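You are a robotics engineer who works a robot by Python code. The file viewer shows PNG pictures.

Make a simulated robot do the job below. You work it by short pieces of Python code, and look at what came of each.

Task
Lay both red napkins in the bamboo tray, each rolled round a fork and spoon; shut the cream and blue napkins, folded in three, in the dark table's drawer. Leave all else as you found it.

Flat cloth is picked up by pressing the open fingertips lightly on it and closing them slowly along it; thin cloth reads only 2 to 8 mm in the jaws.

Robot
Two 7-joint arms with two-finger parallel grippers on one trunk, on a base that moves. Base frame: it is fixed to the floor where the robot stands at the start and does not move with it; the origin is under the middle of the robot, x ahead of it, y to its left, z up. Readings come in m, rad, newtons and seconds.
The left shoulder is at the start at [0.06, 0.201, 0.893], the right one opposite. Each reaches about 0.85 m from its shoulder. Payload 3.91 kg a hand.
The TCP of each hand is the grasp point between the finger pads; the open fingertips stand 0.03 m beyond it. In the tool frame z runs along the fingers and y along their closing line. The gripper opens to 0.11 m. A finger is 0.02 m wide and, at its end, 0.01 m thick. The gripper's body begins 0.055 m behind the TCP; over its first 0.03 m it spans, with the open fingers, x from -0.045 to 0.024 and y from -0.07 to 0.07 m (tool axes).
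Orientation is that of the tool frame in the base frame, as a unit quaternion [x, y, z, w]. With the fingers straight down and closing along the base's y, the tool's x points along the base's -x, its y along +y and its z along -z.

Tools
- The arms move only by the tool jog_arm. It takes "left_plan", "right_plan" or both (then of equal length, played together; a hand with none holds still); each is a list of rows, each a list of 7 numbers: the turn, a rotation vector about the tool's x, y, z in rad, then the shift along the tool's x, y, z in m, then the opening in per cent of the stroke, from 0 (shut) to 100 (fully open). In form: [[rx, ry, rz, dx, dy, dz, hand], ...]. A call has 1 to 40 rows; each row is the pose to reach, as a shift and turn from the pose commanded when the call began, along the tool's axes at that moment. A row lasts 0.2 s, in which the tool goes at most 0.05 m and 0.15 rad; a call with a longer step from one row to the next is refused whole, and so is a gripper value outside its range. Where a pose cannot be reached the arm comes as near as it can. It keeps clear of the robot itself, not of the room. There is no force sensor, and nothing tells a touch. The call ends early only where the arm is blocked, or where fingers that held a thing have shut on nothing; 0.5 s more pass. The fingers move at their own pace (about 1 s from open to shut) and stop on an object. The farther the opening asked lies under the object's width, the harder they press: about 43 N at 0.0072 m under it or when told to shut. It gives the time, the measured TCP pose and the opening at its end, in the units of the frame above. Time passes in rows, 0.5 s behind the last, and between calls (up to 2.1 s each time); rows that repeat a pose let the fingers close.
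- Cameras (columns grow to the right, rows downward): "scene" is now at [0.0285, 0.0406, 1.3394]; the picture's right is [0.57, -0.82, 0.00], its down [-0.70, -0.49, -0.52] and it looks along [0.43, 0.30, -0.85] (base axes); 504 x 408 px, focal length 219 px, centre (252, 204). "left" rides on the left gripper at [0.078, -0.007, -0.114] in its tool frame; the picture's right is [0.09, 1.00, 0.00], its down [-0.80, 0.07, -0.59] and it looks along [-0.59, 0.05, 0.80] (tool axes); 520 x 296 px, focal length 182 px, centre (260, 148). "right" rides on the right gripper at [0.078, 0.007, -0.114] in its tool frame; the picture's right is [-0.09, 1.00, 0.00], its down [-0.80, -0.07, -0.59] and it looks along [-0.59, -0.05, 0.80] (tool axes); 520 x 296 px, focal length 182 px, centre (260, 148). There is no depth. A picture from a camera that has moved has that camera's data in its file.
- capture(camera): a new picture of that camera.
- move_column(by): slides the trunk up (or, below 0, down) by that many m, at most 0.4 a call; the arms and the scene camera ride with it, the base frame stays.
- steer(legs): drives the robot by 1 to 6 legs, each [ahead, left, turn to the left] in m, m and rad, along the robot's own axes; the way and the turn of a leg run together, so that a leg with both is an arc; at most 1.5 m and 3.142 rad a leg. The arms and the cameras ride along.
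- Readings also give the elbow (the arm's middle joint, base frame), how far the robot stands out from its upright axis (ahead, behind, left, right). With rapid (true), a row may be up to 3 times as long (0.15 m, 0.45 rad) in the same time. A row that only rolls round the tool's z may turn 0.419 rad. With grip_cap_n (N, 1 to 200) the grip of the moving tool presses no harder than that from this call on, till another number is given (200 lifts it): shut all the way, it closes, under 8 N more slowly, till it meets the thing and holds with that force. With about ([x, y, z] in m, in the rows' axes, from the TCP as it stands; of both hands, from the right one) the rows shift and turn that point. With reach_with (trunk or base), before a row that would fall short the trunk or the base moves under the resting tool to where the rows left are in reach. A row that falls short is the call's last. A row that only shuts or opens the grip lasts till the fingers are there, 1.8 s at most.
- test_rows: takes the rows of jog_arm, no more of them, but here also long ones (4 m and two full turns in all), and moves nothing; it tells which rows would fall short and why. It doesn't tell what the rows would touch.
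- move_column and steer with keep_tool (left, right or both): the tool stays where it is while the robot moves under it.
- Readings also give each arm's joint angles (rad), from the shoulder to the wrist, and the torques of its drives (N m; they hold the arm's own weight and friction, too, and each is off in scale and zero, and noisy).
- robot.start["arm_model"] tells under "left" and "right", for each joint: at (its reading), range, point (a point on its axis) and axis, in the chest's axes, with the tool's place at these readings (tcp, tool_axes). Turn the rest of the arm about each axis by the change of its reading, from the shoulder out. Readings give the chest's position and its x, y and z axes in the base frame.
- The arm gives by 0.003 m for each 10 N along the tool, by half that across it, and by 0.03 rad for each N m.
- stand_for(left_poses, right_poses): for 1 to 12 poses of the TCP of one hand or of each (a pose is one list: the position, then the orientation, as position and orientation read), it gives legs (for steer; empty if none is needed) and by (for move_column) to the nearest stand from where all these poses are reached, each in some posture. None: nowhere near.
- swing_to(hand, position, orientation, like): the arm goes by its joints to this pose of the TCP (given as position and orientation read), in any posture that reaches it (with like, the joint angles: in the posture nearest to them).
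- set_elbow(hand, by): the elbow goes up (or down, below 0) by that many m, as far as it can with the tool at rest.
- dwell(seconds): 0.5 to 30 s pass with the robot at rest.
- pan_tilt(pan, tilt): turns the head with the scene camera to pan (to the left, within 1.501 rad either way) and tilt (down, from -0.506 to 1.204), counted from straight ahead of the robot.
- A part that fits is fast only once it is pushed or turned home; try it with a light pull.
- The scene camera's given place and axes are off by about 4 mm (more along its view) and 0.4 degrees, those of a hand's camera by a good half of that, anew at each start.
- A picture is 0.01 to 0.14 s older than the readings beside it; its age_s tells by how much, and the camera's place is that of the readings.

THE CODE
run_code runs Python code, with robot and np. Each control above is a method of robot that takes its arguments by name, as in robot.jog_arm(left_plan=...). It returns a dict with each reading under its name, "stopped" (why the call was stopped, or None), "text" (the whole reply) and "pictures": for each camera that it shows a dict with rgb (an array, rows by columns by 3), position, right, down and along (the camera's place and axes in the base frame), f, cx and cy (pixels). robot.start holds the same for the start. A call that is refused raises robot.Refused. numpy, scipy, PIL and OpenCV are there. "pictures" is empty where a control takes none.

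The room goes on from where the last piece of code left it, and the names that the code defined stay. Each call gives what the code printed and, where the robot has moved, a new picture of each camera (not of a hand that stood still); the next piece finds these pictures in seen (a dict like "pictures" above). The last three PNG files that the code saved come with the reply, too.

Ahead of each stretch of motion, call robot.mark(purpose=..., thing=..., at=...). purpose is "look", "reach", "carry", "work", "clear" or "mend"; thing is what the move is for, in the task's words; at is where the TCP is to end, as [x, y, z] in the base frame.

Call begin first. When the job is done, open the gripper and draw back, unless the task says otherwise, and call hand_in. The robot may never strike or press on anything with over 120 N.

Request:
begin()

```text
The code runs in /workdir/runs/start0.
time_s: 0.0
left_position: [0.3561, 0.4055, 0.8785]
left_orientation: [0.0, 1.0, 0.0, -0.001]
left_grip_width: 0.11
left_joint angles: [0.361, 0.063, -0.042, 1.792, -0.347, 1.168, -0.284]
left_joint torques: [-2.64, -7.42, 1.96, -4.91, -0.05, -0.08, 0.07]
left_elbow: [0.08, 0.324, 1.207]
right_position: [0.3033, 0.0563, 0.8246]
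right_orientation: [0.0, 1.0, -0.001, -0.001]
right_grip_width: 0.11
right_joint angles: [-0.546, 0.607, 0.421, 1.899, -0.517, 1.042, 1.279]
right_joint torques: [-3.3, -9.24, 3.56, -6.12, -0.12, 0.03, 0.16]
right_elbow: [0.225, -0.202, 1.188]
trunk travel left (down, up): [-0.337, 0.253]
robot x, y, heading: [0.0003, -0.0014, 0.003]
stands out: [0.4, 0.29, 0.48, 0.3]
chest position: [0.0012, 0.0009, 0.8926]
chest axes: [[1.0, 0.0, -0.0013], [0.0, 1.0, -0.001], [0.0013, 0.001, 1.0]]
head pan, tilt: [0.606, 1.019]
at 0 s; pictures: scene, right, left
```

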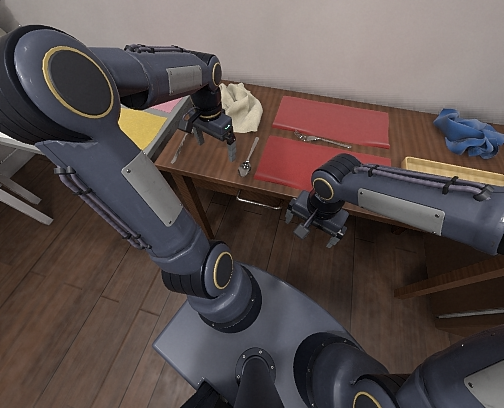

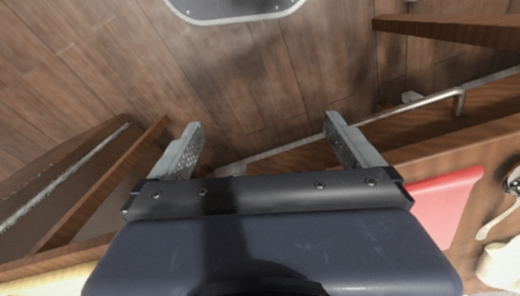

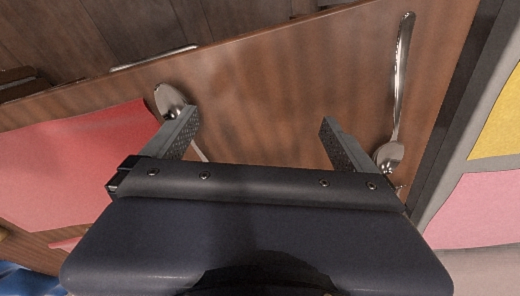

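```python
from PIL import Image
import json
s=robot.start
print(s.keys())
for k,v in s.items():
    if k not in('pictures','text'): print(k,v)
for k,p in s['pictures'].items():
    print(k,{a:b for a,b in p.items() if a!='rgb'})
def save(p,name,z=3,box=None):
    im=Image.fromarray(p['rgb'] if isinstance(p,dict) else p)
    if box: im=im.crop(box)
    im=im.resize((int(im.width*z),int(im.height*z)),Image.LANCZOS); im.save(name)
save(s['pictures']['scene'],'a.png',3)
print([m for m in dir(robot) if not m.startswith('_')])
```

```text
dict_keys(['stopped', 'text', 'time_s', 'left_position', 'left_orientation', 'left_grip_width', 'left_joint angles', 'left_joint torques', 'left_elbow', 'right_position', 'right_orientation', 'right_grip_width', 'right_joint angles', 'right_joint torques', 'right_elbow', 'trunk travel left (down, up)', 'robot x, y, heading', 'stands out', 'chest position', 'chest axes', 'head pan, tilt', 'pictures', 'arm_model'])
stopped None
time_s 0.0
left_position [0.3561, 0.4055, 0.8785]
left_orientation [0.0, 1.0, 0.0, -0.001]
left_grip_width 0.11
left_joint angles [0.361, 0.063, -0.042, 1.792, -0.347, 1.168, -0.284]
left_joint torques [-2.64, -7.42, 1.96, -4.91, -0.05, -0.08, 0.07]
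left_elbow [0.08, 0.324, 1.207]
right_position [0.3033, 0.0563, 0.8246]
right_orientation [0.0, 1.0, -0.001, -0.001]
right_grip_width 0.11
right_joint angles [-0.546, 0.607, 0.421, 1.899, -0.517, 1.042, 1.279]
right_joint torques [-3.3, -9.24, 3.56, -6.12, -0.12, 0.03, 0.16]
right_elbow [0.225, -0.202, 1.188]
trunk travel left (down, up) [-0.337, 0.253]
robot x, y, heading [0.0003, -0.0014, 0.003]
stands out [0.4, 0.29, 0.48, 0.3]
chest position [0.0012, 0.0009, 0.8926]
chest axes [[1.0, 0.0, -0.0013], [0.0, 1.0, -0.001], [0.0013, 0.001, 1.0]]
head pan, tilt [0.606, 1.019]
arm_model {'left': {'at': [0.36146, 0.06213, -0.04189, 1.7928, -0.3475, 1.16745, -0.28397], 'range': [[-2.25147, 2.25147], [-1.46608, 2.05949], [-2.56563, 2.56563], [0.03491, 2.6529], [-2.86234, 2.86234], [-2.00713, 2.00713], [-3.00197, 3.00197]], 'point': [[0.059, 0.1455, -0.1507], [0.0588, 0.2005, 0.0005], [0.0646, 0.2372, 0.0948], [0.0781, 0.3229, 0.315], [0.1662, 0.3487, 0.2759], [0.3536, 0.4036, 0.1929], [0.3537, 0.4037, 0.1229]], 'axis': [[-0.0012, 0.342, 0.9397], [-0.3532, 0.879, -0.3204], [-0.0569, -0.362, -0.9305], [-0.392, 0.8652, -0.3126], [-0.8832, -0.2586, 0.3914], [-0.2808, 0.9598, 0.0008], [-0.001, -0.0011, 1.0]], 'slides': [False, False, False, False, False, False, False], 'tcp': [0.3538, 0.4038, -0.0121], 'tool_axes': [[-1.0, -0.0006, -0.001], [-0.0006, 1.0, 0.0011], [0.001, 0.0011, -1.0]]}, 'right': {'at': [-0.54594, 0.60807, 0.4215, 1.89857, -0.51714, 1.04266, 1.27985], 'range': [[-2.25147, 2.25147], [-1.46608, 2.05949], [-2.56563, 2.56563], [0.03491, 2.6529], [-2.86234, 2.86234], [-2.00713, 2.00713], [-3.00197, 3.00197]], 'point': [[0.059, -0.1469, -0.151], [0.0588, -0.2023, 0.0001], [0.1082, -0.2026, 0.0887], [0.2235, -0.2035, 0.2953], [0.2483, -0.1209, 0.245], [0.301, 0.0546, 0.1381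], [0.301, 0.0546, 0.0681]], 'axis': [[0.0012, 0.3438, -0.9391], [-0.5195, 0.8026, 0.2932], [0.4871, -0.0037, 0.8733], [-0.7613, 0.4883, 0.4267], [0.2484, 0.8274, -0.5037], [-0.9579, 0.2873, -0.0005], [0.0006, 0.0002, -1.0]], 'slides': [False, False, False, False, False, False, False], 'tcp': [0.3011, 0.0547, -0.0669], 'tool_axes': [[-1.0, 0.0005, -0.0006], [0.0005, 1.0, 0.0002], [0.0006, 0.0002, -1.0]]}}
scene {'position': array([0.0285, 0.0406, 1.3394]), 'right': array([ 5.690e-01, -8.223e-01,  1.000e-04]), 'down': array([-0.7013, -0.4853, -0.5221]), 'along': array([ 0.4294,  0.2971, -0.8529]), 'f': 219.2, 'cx': 252.0, 'cy': 204.0, 'age_s': 0.091}
right {'position': array([0.2254, 0.0635, 0.939 ]), 'right': array([ 0.0889,  0.9961, -0.0027]), 'down': array([ 0.8017, -0.0699,  0.5937]), 'along': array([ 0.5911, -0.0549, -0.8047]), 'f': 182.1, 'cx': 260.0, 'cy': 148.0, 'age_s': 0.104}
left {'position': array([0.2789, 0.399 , 0.9928]), 'right': array([-0.0879,  0.9962, -0.0016]), 'down': array([0.8015, 0.0717, 0.5937]), 'along': array([ 0.5916,  0.0509, -0.8047]), 'f': 182.1, 'cx': 260.0, 'cy': 148.0, 'age_s': 0.092}
['Refused', 'start']
at 0 s; pictures: a.png
```

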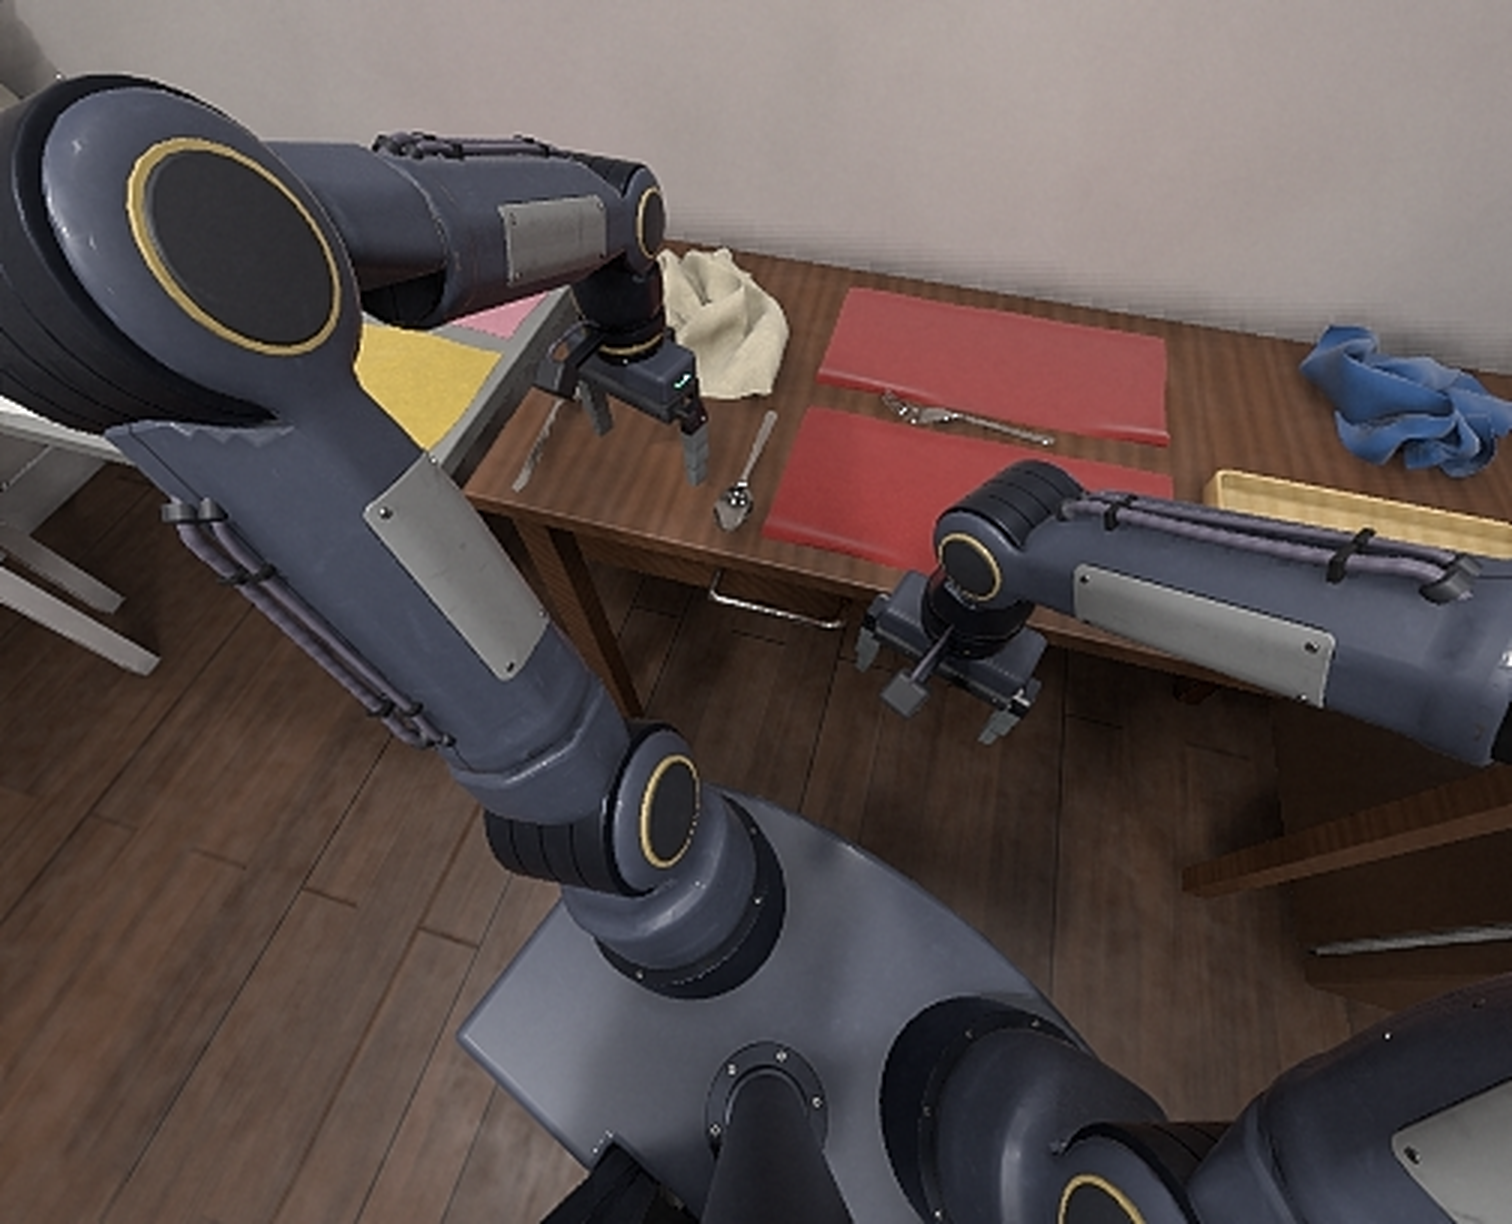

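```python
robot.mark(purpose="look",thing="dark table",at=[0.3033,0.0563,0.8246])
P={}
P['s0']=s['pictures']['scene']; P['l0']=s['pictures']['left']; P['r0']=s['pictures']['right']
r=robot.pan_tilt(pan=-0.2,tilt=0.8)
print(r['text'])
P['s1']=robot.capture(camera='scene')['pictures']['scene']
save(P['s1'],'a.png',3)
```

```text
time_s: 1.5
left_position: [0.3561, 0.4055, 0.8786]
left_orientation: [0.0, 1.0, -0.001, -0.001]
left_grip_width: 0.11
left_joint angles: [0.361, 0.063, -0.042, 1.792, -0.347, 1.169, -0.284]
left_joint torques: [-2.7, -7.4, 2.04, -4.84, -0.06, -0.07, 0.06]
left_elbow: [0.08, 0.324, 1.207]
right_position: [0.3033, 0.0561, 0.8245]
right_orientation: [0.0, 1.0, -0.002, -0.002]
right_grip_width: 0.11
right_joint angles: [-0.546, 0.609, 0.421, 1.897, -0.517, 1.044, 1.279]
right_joint torques: [-3.25, -9.28, 3.52, -6.23, -0.12, 0.04, 0.18]
right_elbow: [0.225, -0.202, 1.188]
trunk travel left (down, up): [-0.337, 0.253]
robot x, y, heading: [0.0003, -0.0014, 0.003]
stands out: [0.4, 0.29, 0.48, 0.3]
chest position: [0.0012, 0.0008, 0.8926]
chest axes: [[1.0, 0.0, -0.0013], [0.0, 1.0, -0.001], [0.0013, 0.001, 1.0]]
head pan, tilt: [-0.199, 0.801]
at 2 s; pictures: scene, a.png
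```

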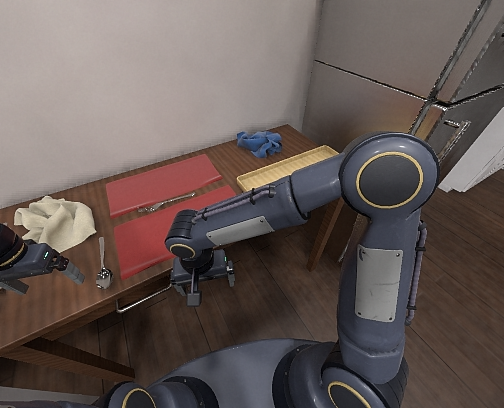

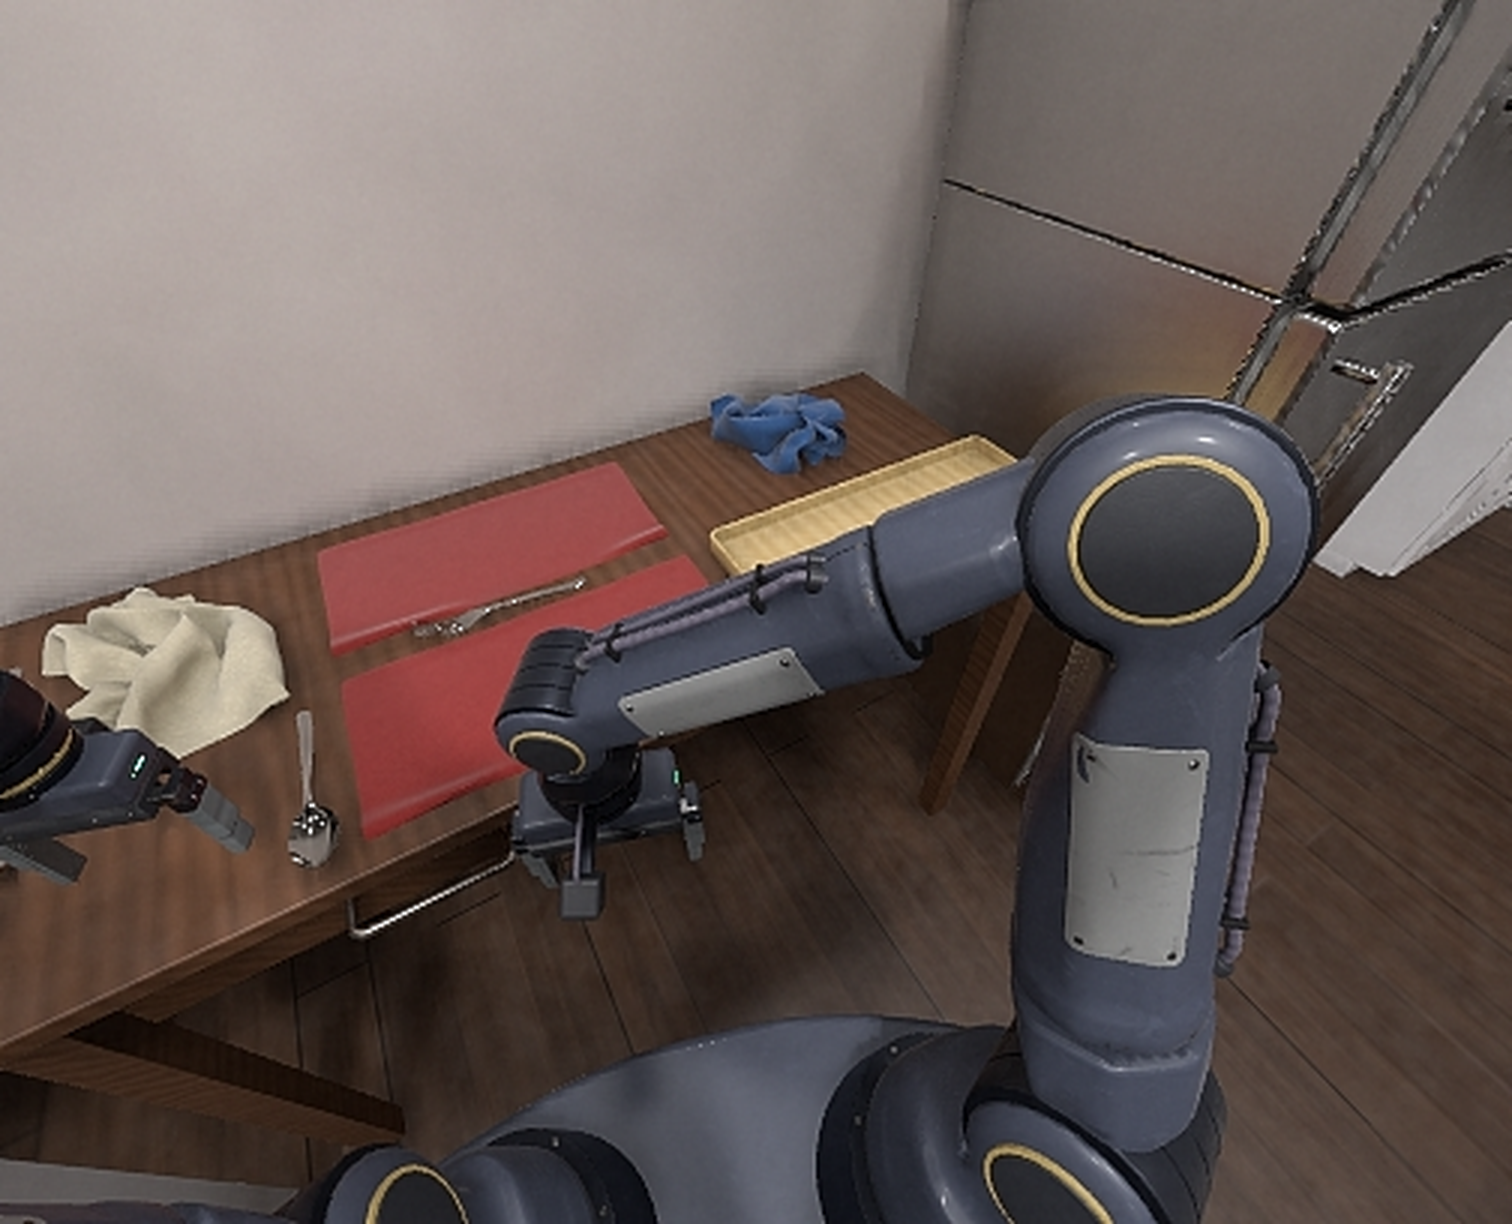

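```python
np.set_printoptions(precision=4,suppress=True)
def ray(p,u,v):
    d=np.array(p['along'])+np.array(p['right'])*(u-p['cx'])/p['f']+np.array(p['down'])*(v-p['cy'])/p['f']
    return np.array(p['position']),d/np.linalg.norm(d)
def onz(p,u,v,z):
    o,d=ray(p,u,v); return o+d*(z-o[2])/d[2]
def tri(*obs):
    A=np.zeros((3,3));b=np.zeros(3)
    for p,u,v in obs:
        o,d=ray(p,u,v);M=np.eye(3)-np.outer(d,d);A+=M;b+=M@o
    x=np.linalg.solve(A,b)
    return x,[round(float(np.linalg.norm(np.cross(ray(p,u,v)[1],x-ray(p,u,v)[0]))),4) for p,u,v in obs]
def proj(p,X):
    d=np.array(X)-p['position'];z=d@p['along']
    return np.stack([p['cx']+p['f']*(d@p['right'])/z,p['cy']+p['f']*(d@p['down'])/z],-1)
save(P['l0'],'a.png',3); save(P['r0'],'b.png',3); save(P['s0'],'c.png',6,(150,70,400,230))
```

```text
at 2 s; pictures: a.png, b.png, c.png
```

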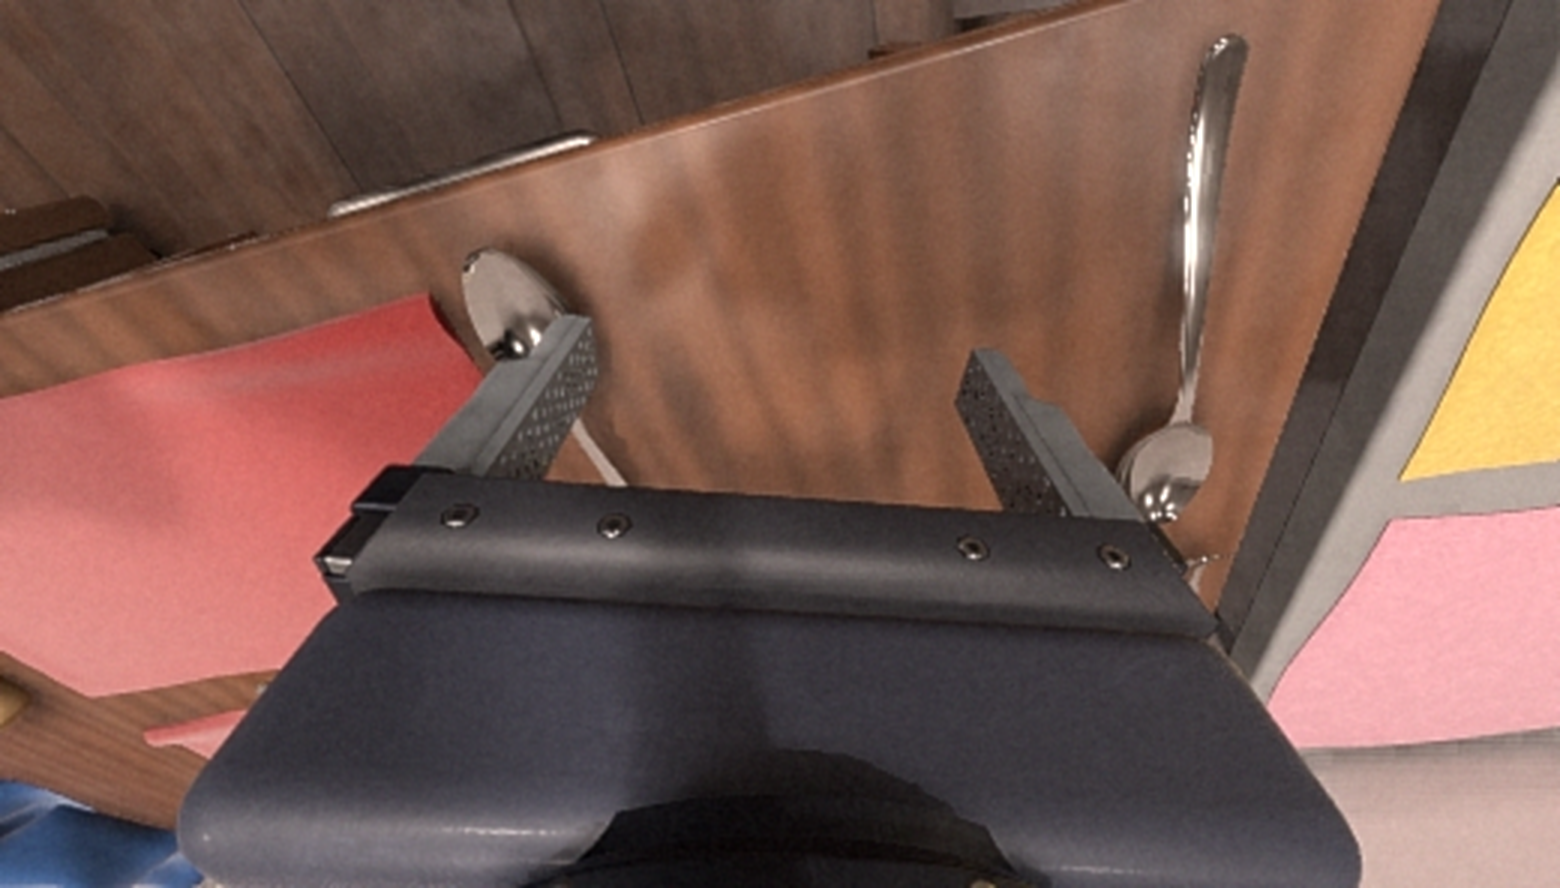

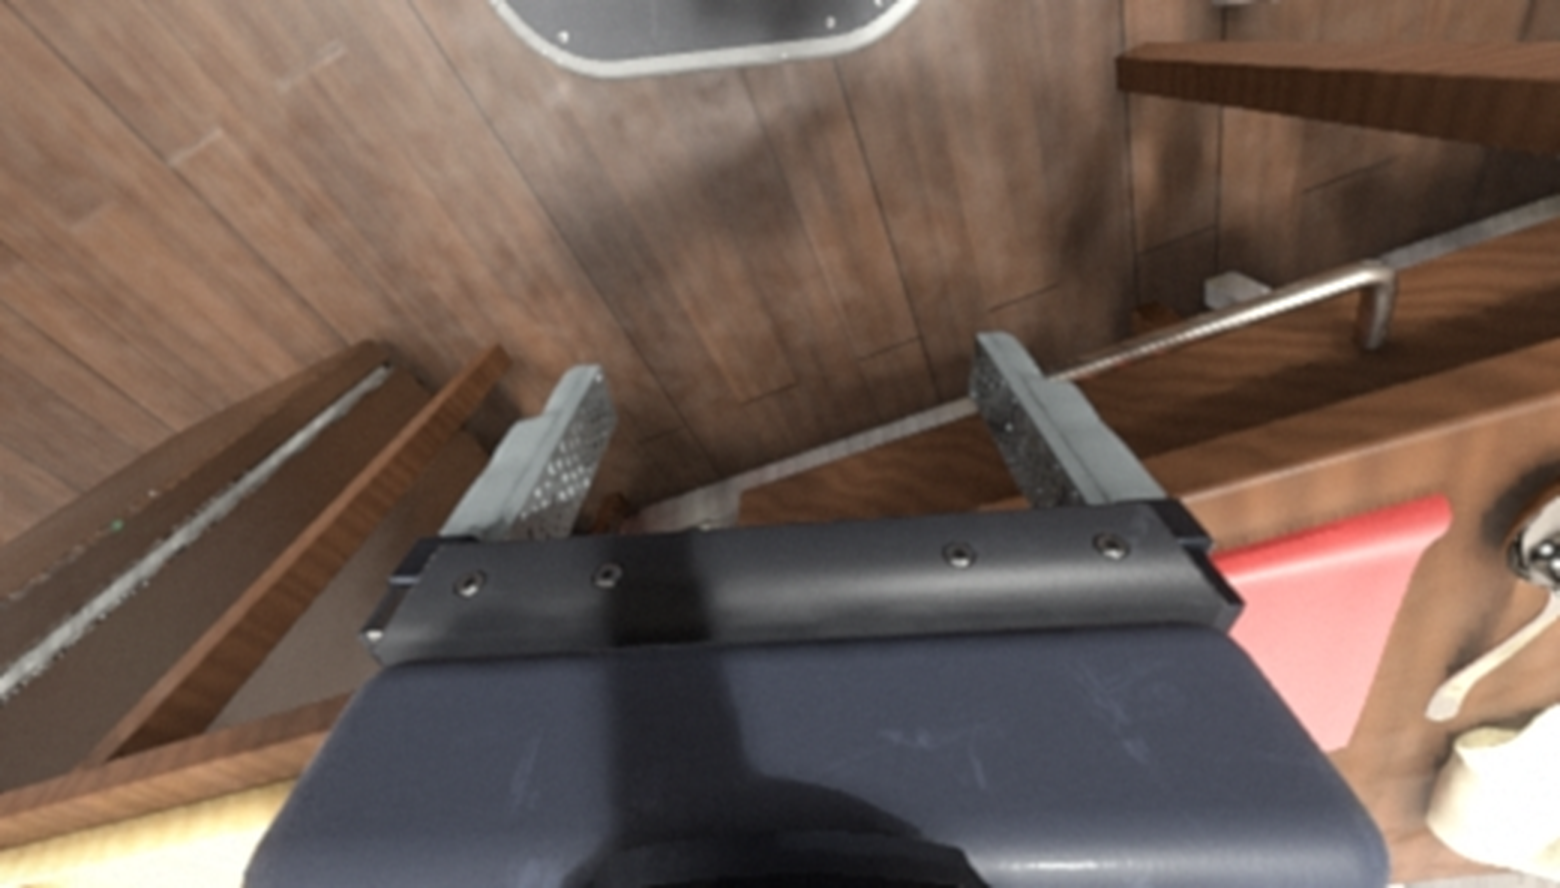

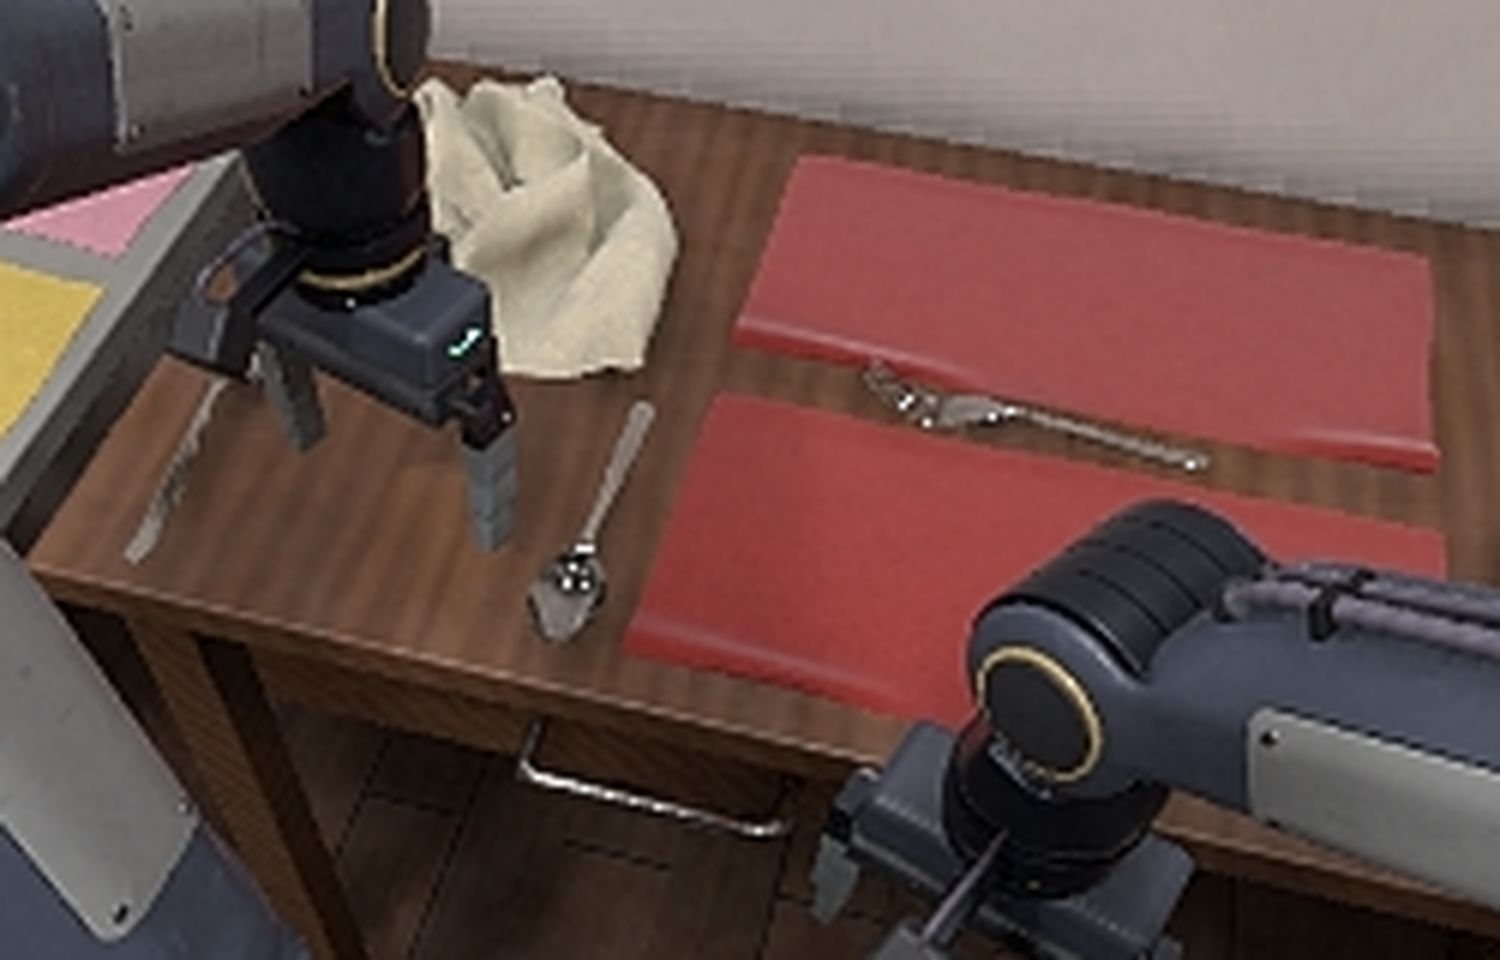

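```python
print(tri((P['l0'],430/3,295/3),(P['s0'],150+624/6,70+648/6),(P['r0'],1447/3,500/3),(P['s1'],367/3,838/3)))
print('spoon tip',tri((P['l0'],478/3,250/3),(P['s0'],150+552/6,70+643/6),(P['s1'],310/3,866/3)))
print('spoon2 handle',tri((P['l0'],1232/3,35/3),(P['s0'],150+132/6,70+560/6)))
print('spoon1 handle',tri((P['r0'],1440/3,718/3),(P['s0'],150+648/6,70+404/6),(P['s1'],304/3,711/3)))
print('red far left',tri((P['r0'],1345/3,746/3),(P['s0'],150+718/6,70+395/6),(P['s1'],342/3,682/3)))
print('red far right',tri((P['l0'],92/3,696/3),(P['s0'],150+1443/6,70+535/6),(P['s1'],686/3,556/3)))
print('handle left',tri((P['l0'],590/3,138/3),(P['r0'],1385/3,272/3),(P['s0'],150+525/6,70+768/6),(P['s1'],357/3,935/3)))
print('handle right',tri((P['l0'],333/3,212/3),(P['s0'],150+778/6,70+830/6)))
import cv2
def topview(p,z,x0,x1,y0,y1,res=0.001,R=None,o=None):
    # image up = +x, image right = -y (or in frame R,o)
    xs=np.arange(x1,x0,-res);ys=np.arange(y1,y0,-res)
    X,Y=np.meshgrid(xs,ys,indexing='ij')
    W=np.stack([X,Y,np.zeros_like(X)],-1)
    if R is not None: W=W@R.T+o
    W[...,2]=z
    uv=proj(p,W).astype(np.float32)
    dep=(W-p['position'])@p['along']
    uv[dep<0.01]=-10
    return cv2.remap(np.ascontiguousarray(p['rgb']),uv[...,0]-0.5,uv[...,1]-0.5,cv2.INTER_CUBIC)
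```

```text
(array([0.372 , 0.2742, 0.801 ]), [0.0074, 0.0076, 0.0032, 0.0052])
spoon tip (array([0.3483, 0.3035, 0.814 ]), [0.0066, 0.0054, 0.0013])
spoon2 handle (array([0.2681, 0.5092, 0.8244]), [0.0004, 0.0004])
spoon1 handle (array([0.5323, 0.3659, 0.8005]), [0.0059, 0.0053, 0.0043])
red far left (array([0.5665, 0.3387, 0.7973]), [0.0067, 0.0045, 0.0049])
red far right (array([ 0.6994, -0.0522,  0.7941]), [0.0084, 0.0075, 0.002])
handle left (array([0.3288, 0.3117, 0.7086]), [0.0072, 0.002, 0.0081, 0.0051])
handle right (array([0.3764, 0.1769, 0.7048]), [0.0093, 0.0093])
at 2 s; pictures: none, as the robot has not moved
```

```python
from PIL import ImageDraw
def grid(im,x0,x1,y0,y1,res,step=0.1,col=(0,255,255)):
    im=Image.fromarray(im).convert('RGBA');ov=Image.new('RGBA',im.size,(0,0,0,0));d=ImageDraw.Draw(ov)
    for x in np.arange(np.ceil(x0/step-1e-6)*step,x1+1e-6,step):
        v=(x1-x)/res;d.line([(0,v),(im.width,v)],fill=col+(70,));d.text((2,v-11),'%.2f'%x,fill=col+(255,))
    for y in np.arange(np.ceil(y0/step-1e-6)*step,y1+1e-6,step):
        u=(y1-y)/res;d.line([(u,0),(u,im.height)],fill=col+(70,));d.text((u+2,2),'%.2f'%y,fill=col+(255,))
    return Image.alpha_composite(im,ov).convert('RGB')
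b=(0.1,1.3,-0.7,0.9)
for k,n in(('s0','a.png'),('s1','b.png')):
    grid(topview(P[k],0.80,*b,0.001),*b,0.001).save(n)
```

```text
at 2 s; pictures: a.png, b.png
```

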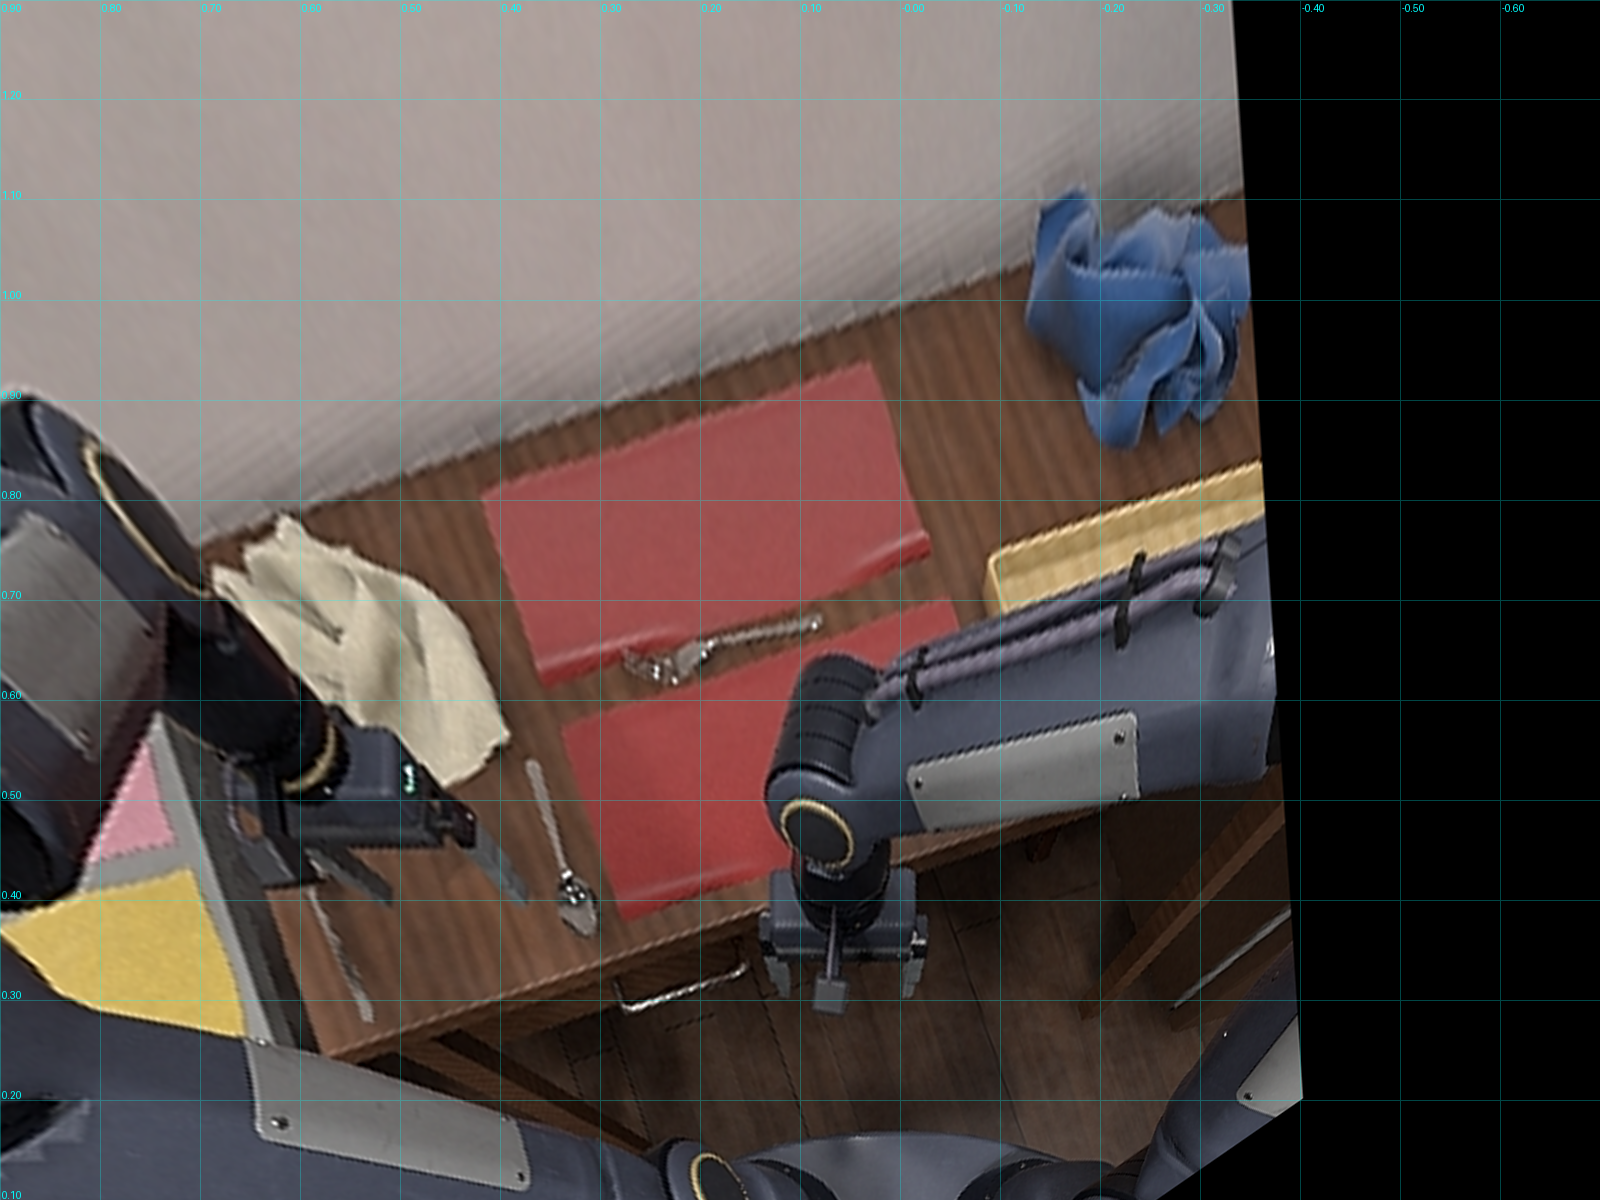

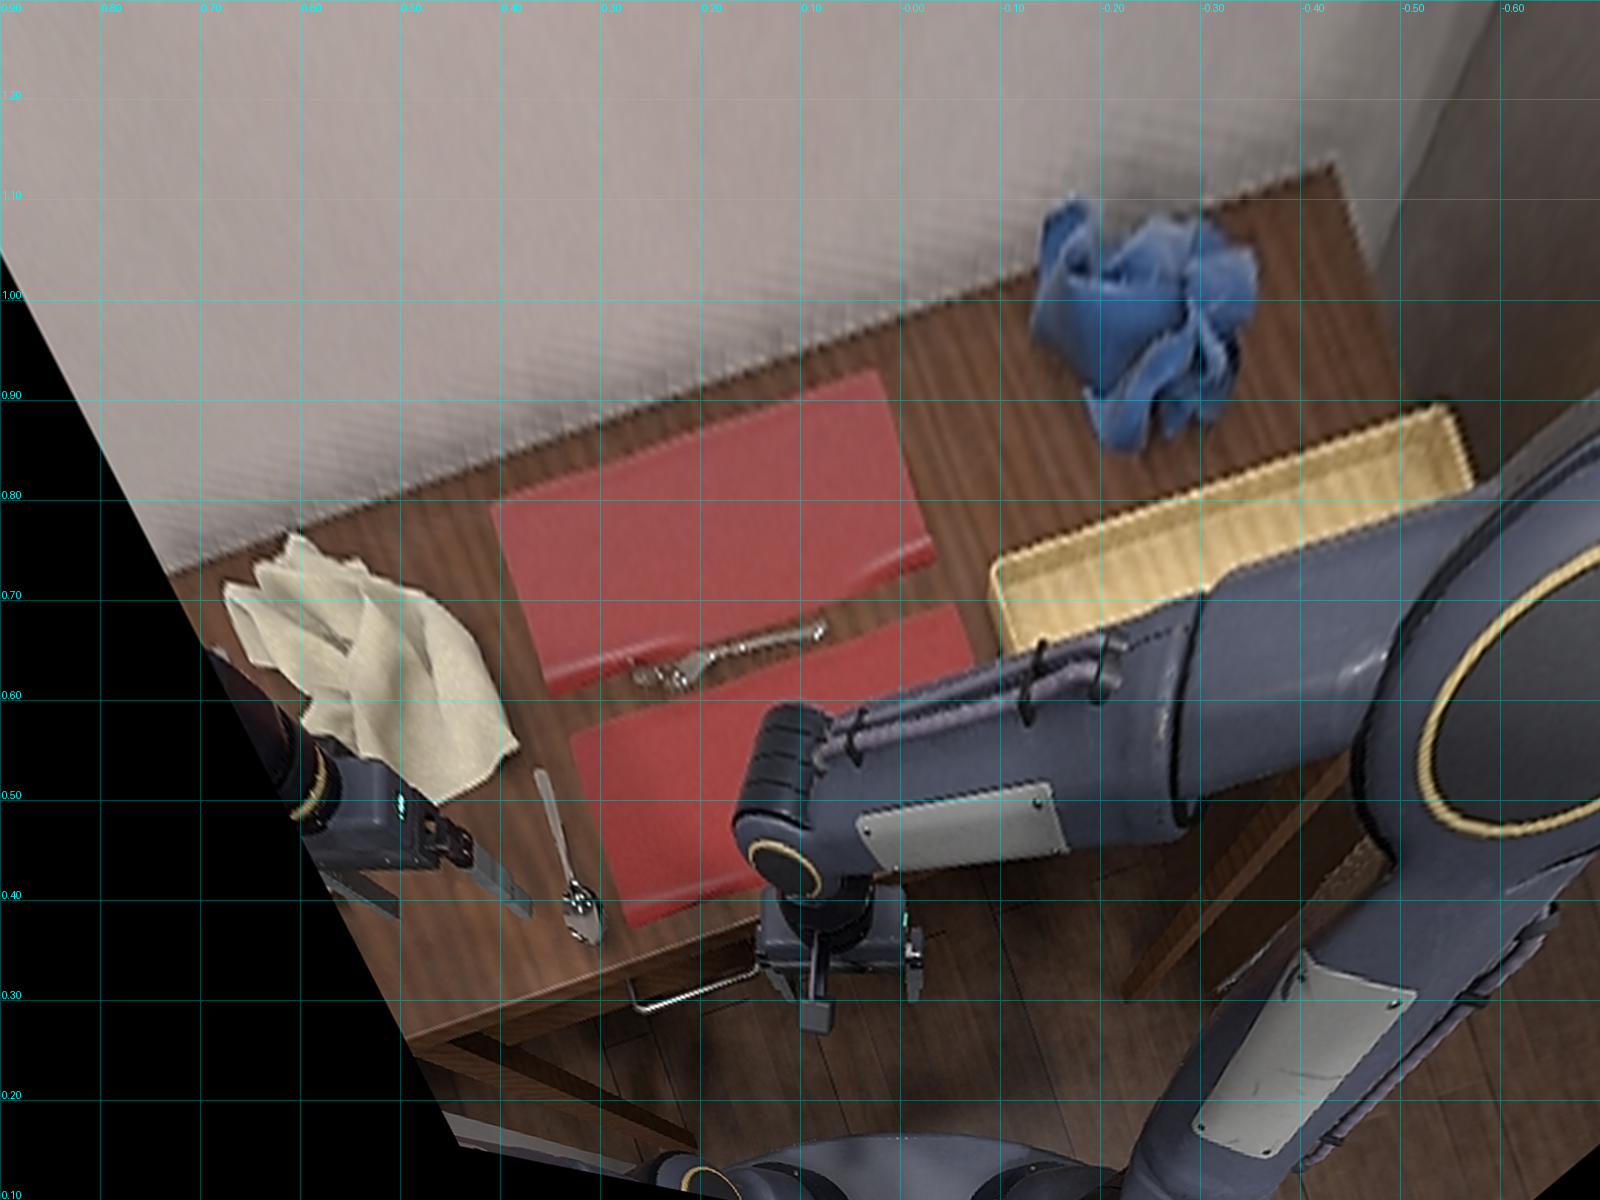

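```python
robot.mark(purpose="look",thing="fork and spoon",at=[0.3561,0.4055,0.8785])
r=robot.pan_tilt(pan=1.15,tilt=0.75)
P['s2']=robot.capture(camera='scene')['pictures']['scene']
save(P['s2'],'a.png',3)
```

```text
at 3 s; pictures: scene, a.png
```

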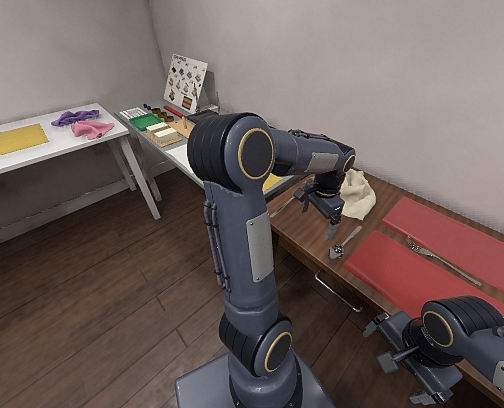

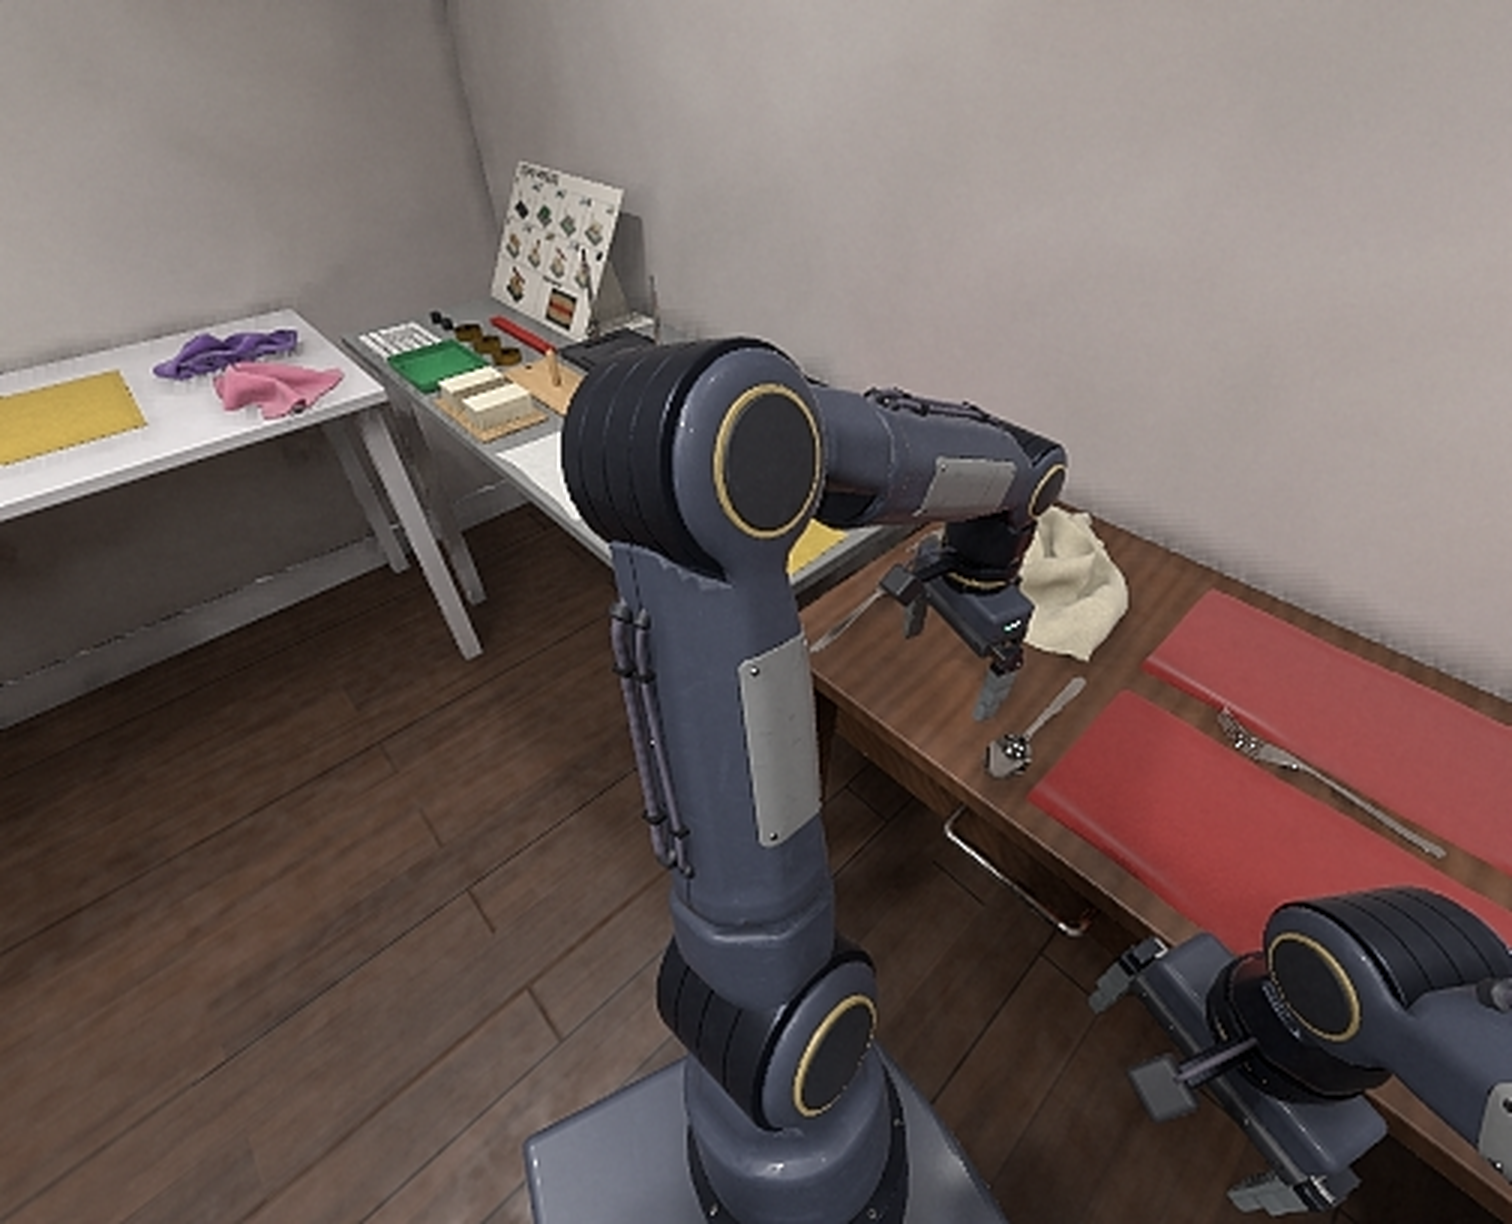

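```python
lib=r'''
import numpy as np, cv2
from scipy.spatial.transform import Rotation as Rot, Slerp
from scipy.interpolate import PchipInterpolator, CubicHermiteSpline
TH=0.335; TO=np.array([0.443,-0.009,0.0])
RT=Rot.from_rotvec([0,0,TH]); RTm=RT.as_matrix()
def T2B(p): return np.array(p,float)@RTm.T+TO
def B2T(p): return (np.array(p,float)-TO)@RTm
DOWN=Rot.from_quat([0,1,0,0])
def ori(yaw=0,fwd=0,left=0):
    # table frame; degrees. fwd>0: fingers point away from the robot; left>0: fingers point to the left
    v=np.radians([left,-fwd,0.0])
    return Rot.from_rotvec(v)*Rot.from_rotvec([0,0,np.radians(yaw)])*DOWN
S={'last':None,'cmd':{},'grip':{'left':100,'right':100}}
def meas(h,r=None):
    r=r or S['last']
    return B2T(r[h+'_position']),RT.inv()*Rot.from_quat(r[h+'_orientation'])
def sync(h=None):
    for k in ([h] if h else ['left','right']): S['cmd'][k]=meas(k)
def tip(h,cmd=False):
    p,R=S['cmd'][h] if cmd else meas(h); return p+R.apply([0,0,0.03])
def W(p,R=None,g=None,v=None,n=None):
    # waypoint for the middle of the fingertips (table frame); g opening in m
    return dict(p=None if p is None else np.array(p,float),R=R,g=g,v=v,n=n)
def plan(L=None,R=None,v=0.2,w=0.6):
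    hands={k:x for k,x in(('left',L),('right',R)) if x}
    m=max(len(x) for x in hands.values())
    K={}
    for h,ws in hands.items():
        ws=list(ws)+[W(None)]*(m-len(ws))
        ps=[tip(h,True)];Rs=[S['cmd'][h][1]];gs=[S['grip'][h]];ts=[]
        for x in ws:
            ps.append(ps[-1] if x['p'] is None else x['p']);Rs.append(Rs[-1] if x['R'] is None else x['R'])
            gs.append(gs[-1] if x['g'] is None else x['g']/0.11*100)
            t=max(np.linalg.norm(ps[-1]-ps[-2])/(x['v'] or v),(Rs[-2].inv()*Rs[-1]).magnitude()/w,0.2)
            if x['n']: t=max(t,0.2*x['n'])
            ts.append(t)
        K[h]=(np.array(ps),Rot.concatenate(Rs),np.array(gs),np.array(ts))
    n=np.ceil(np.max([k[3] for k in K.values()],0)/0.2-1e-6).astype(int)
    for it in range(80):
        tk=np.r_[0,np.cumsum(n)];t=np.arange(0,tk[-1]+1);out={};bad=set()
        for h,(ps,Rs,gs,_) in K.items():
            def ip(y):
                d=PchipInterpolator(tk,y).derivative()(tk) if len(tk)>2 else np.array([(y[1]-y[0])/tk[1]]*2)
                d[0]=0.5*(y[1]-y[0])/n[0]; d[-1]=0.4*(y[-1]-y[-2])/n[-1]
                return CubicHermiteSpline(tk,y,d)(t)
            pp=ip(ps)
            a=np.r_[0,np.cumsum((Rs[:-1].inv()*Rs[1:]).magnitude()+1e-7)]
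            RR=Slerp(a,Rs)(np.clip(ip(a),0,a[-1]))
            gg=np.interp(t,tk,gs)
            tc=pp-RR.apply([0,0,0.03])
            dp=np.linalg.norm(np.diff(tc,axis=0),axis=1);da=(RR[:-1].inv()*RR[1:]).magnitude()
            for i in np.where((dp>0.049)|(da>0.147))[0]: bad.add(np.searchsorted(tk,i,side='right')-1)
            out[h]=(tc[1:],RR[1:],gg[1:])
        if not bad: break
        for i in bad: n[i]+=1
    return out
def torows(h,tc,RR,gg):
    p0,R0=S['cmd'][h]
    return np.c_[(R0.inv()*RR).as_rotvec(),R0.inv().apply(tc-p0),np.clip(gg,0,100)].round(5).tolist()
def report(hs=('left','right')):
    r=S['last']
    for h in hs:
        p,R=meas(h);pc,Rc=S['cmd'][h]
        print(h,'tip',tip(h).round(4),'err mm',((p-pc)*1000).round(1),'deg',np.degrees((R*Rc.inv()).as_rotvec()).round(1),'w',r[h+'_grip_width'],'q',r[h+'_joint angles'],'tq',r[h+'_joint torques'],'elb',B2T(r[h+'_elbow']).round(2))
    print('t',r['time_s'],'stopped',r['stopped'],'chest',B2T(r['chest position']).round(3))
def play(out,quiet=False,**kw):
    N=len(next(iter(out.values()))[0]);k=int(np.ceil(N/40));e=np.linspace(0,N,k+1).round().astype(int)
    for a,b in zip(e[:-1],e[1:]):
        args={h+'_plan':torows(h,tc[a:b],RR[a:b],gg[a:b]) for h,(tc,RR,gg) in out.items()}
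        r=robot.jog_arm(**args,**kw);S['last']=r
        for h,(tc,RR,gg) in out.items():
            S['cmd'][h]=(tc[b-1],RR[b-1]);S['grip'][h]=float(gg[b-1])
        if r['stopped']:
            print('STOPPED',r['text'][:600]);report(out.keys());sync();raise RuntimeError('stopped')
    if not quiet: report(out.keys())
    return r
def move(L=None,R=None,v=0.2,w=0.6,quiet=False,**kw): return play(plan(L,R,v,w),quiet,**kw)
def test(L=None,R=None,v=0.2,w=0.6):
    out=plan(L,R,v,w);N=len(next(iter(out.values()))[0]);idx=np.unique(np.linspace(0,N-1,min(N,40)).round().astype(int))
    r=robot.test_rows(**{h+'_plan':torows(h,tc[idx],RR[idx],gg[idx]) for h,(tc,RR,gg) in out.items()})
    print(N,'rows:',r['text'][:700]);return r
def mark(purpose,thing,p): robot.mark(purpose=purpose,thing=thing,at=(T2B(p)+[0,0,0.03]).round(3).tolist())
def basepose():
    x,y,a=S['last']['robot x, y, heading'];p=B2T([x,y,0]);return np.array([p[0],p[1],a-TH])
def leg_to(X,Y,a=0):
    b=basepose();d=Rot.from_rotvec([0,0,-b[2]]).apply([X-b[0],Y-b[1],0])[:2];t=a-b[2]
    if abs(t)>1e-4:
        V=np.array([[np.sin(t),-(1-np.cos(t))],[1-np.cos(t),np.sin(t)]])/t;d=np.linalg.solve(V,d)
    return [round(float(d[0]),4),round(float(d[1]),4),round(float(t),4)]
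def did(r,s=True):
    S['last']=r
    if s: sync()
    return r
'''
open('lib.py','w').write(lib);exec(lib)
did(r);report();print(basepose())
mark('reach','fork and spoon',[0.12,0.42,0.95])
did(robot.move_column(by=0.10))
did(robot.steer(legs=[leg_to(-0.35,0.12)]))
did(robot.pan_tilt(pan=0.1,tilt=0.95))
report();print(basepose(),S['last']['stands out'])
def cap(c,name=None):
    p=robot.capture(camera=c)['pictures'][c]
    p['state']={k:v for k,v in S['last'].items() if k not in('pictures','text')};p['cam']=c
    if name: P[name]=p
    return p
cap('scene','s3');cap('left','l3');cap('right','r3')
save(P['s3'],'a.png',3);save(P['l3'],'b.png',3);save(P['r3'],'c.png',3)
```

```text
left tip [0.0542 0.4201 0.8485] err mm [0. 0. 0.] deg [0. 0. 0.] w 0.11 q [0.361, 0.063, -0.042, 1.792, -0.347, 1.169, -0.284] tq [-2.64, -7.46, 1.96, -4.81, -0.05, -0.07, 0.07] elb [-0.23  0.43  1.21]
right tip [-0.1107  0.1073  0.7945] err mm [0. 0. 0.] deg [0. 0. 0.] w 0.11 q [-0.546, 0.609, 0.421, 1.897, -0.517, 1.044, 1.279] tq [-3.28, -9.14, 3.43, -6.22, -0.11, 0.04, 0.16] elb [-0.27 -0.11  1.19]
t 3.4 stopped None chest [-0.414  0.155  0.893]
[-0.4156  0.1527 -0.332 ]
left tip [0.0078 0.5258 0.9486] err mm [0. 0. 0.] deg [0. 0. 0.] w 0.11 q [0.354, 0.063, -0.051, 1.791, -0.346, 1.171, -0.286] tq [-2.66, -7.27, 1.99, -4.89, -0.05, -0.08, 0.07] elb [-0.27  0.45  1.31]
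right tip [-0.0462  0.1764  0.8947] err mm [0. 0. 0.] deg [0. 0. 0.] w 0.11 q [-0.546, 0.609, 0.421, 1.895, -0.515, 1.045, 1.278] tq [-3.28, -9.28, 3.82, -6.1, -0.12, 0.08, 0.17] elb [-0.13 -0.08  1.29]
t 8.7 stopped None chest [-0.349  0.123  0.992]
[-0.3501  0.1203 -0.005 ] [0.4, 0.29, 0.48, 0.3]
at 9 s; pictures: scene, right, left, a.png, b.png, c.png
```

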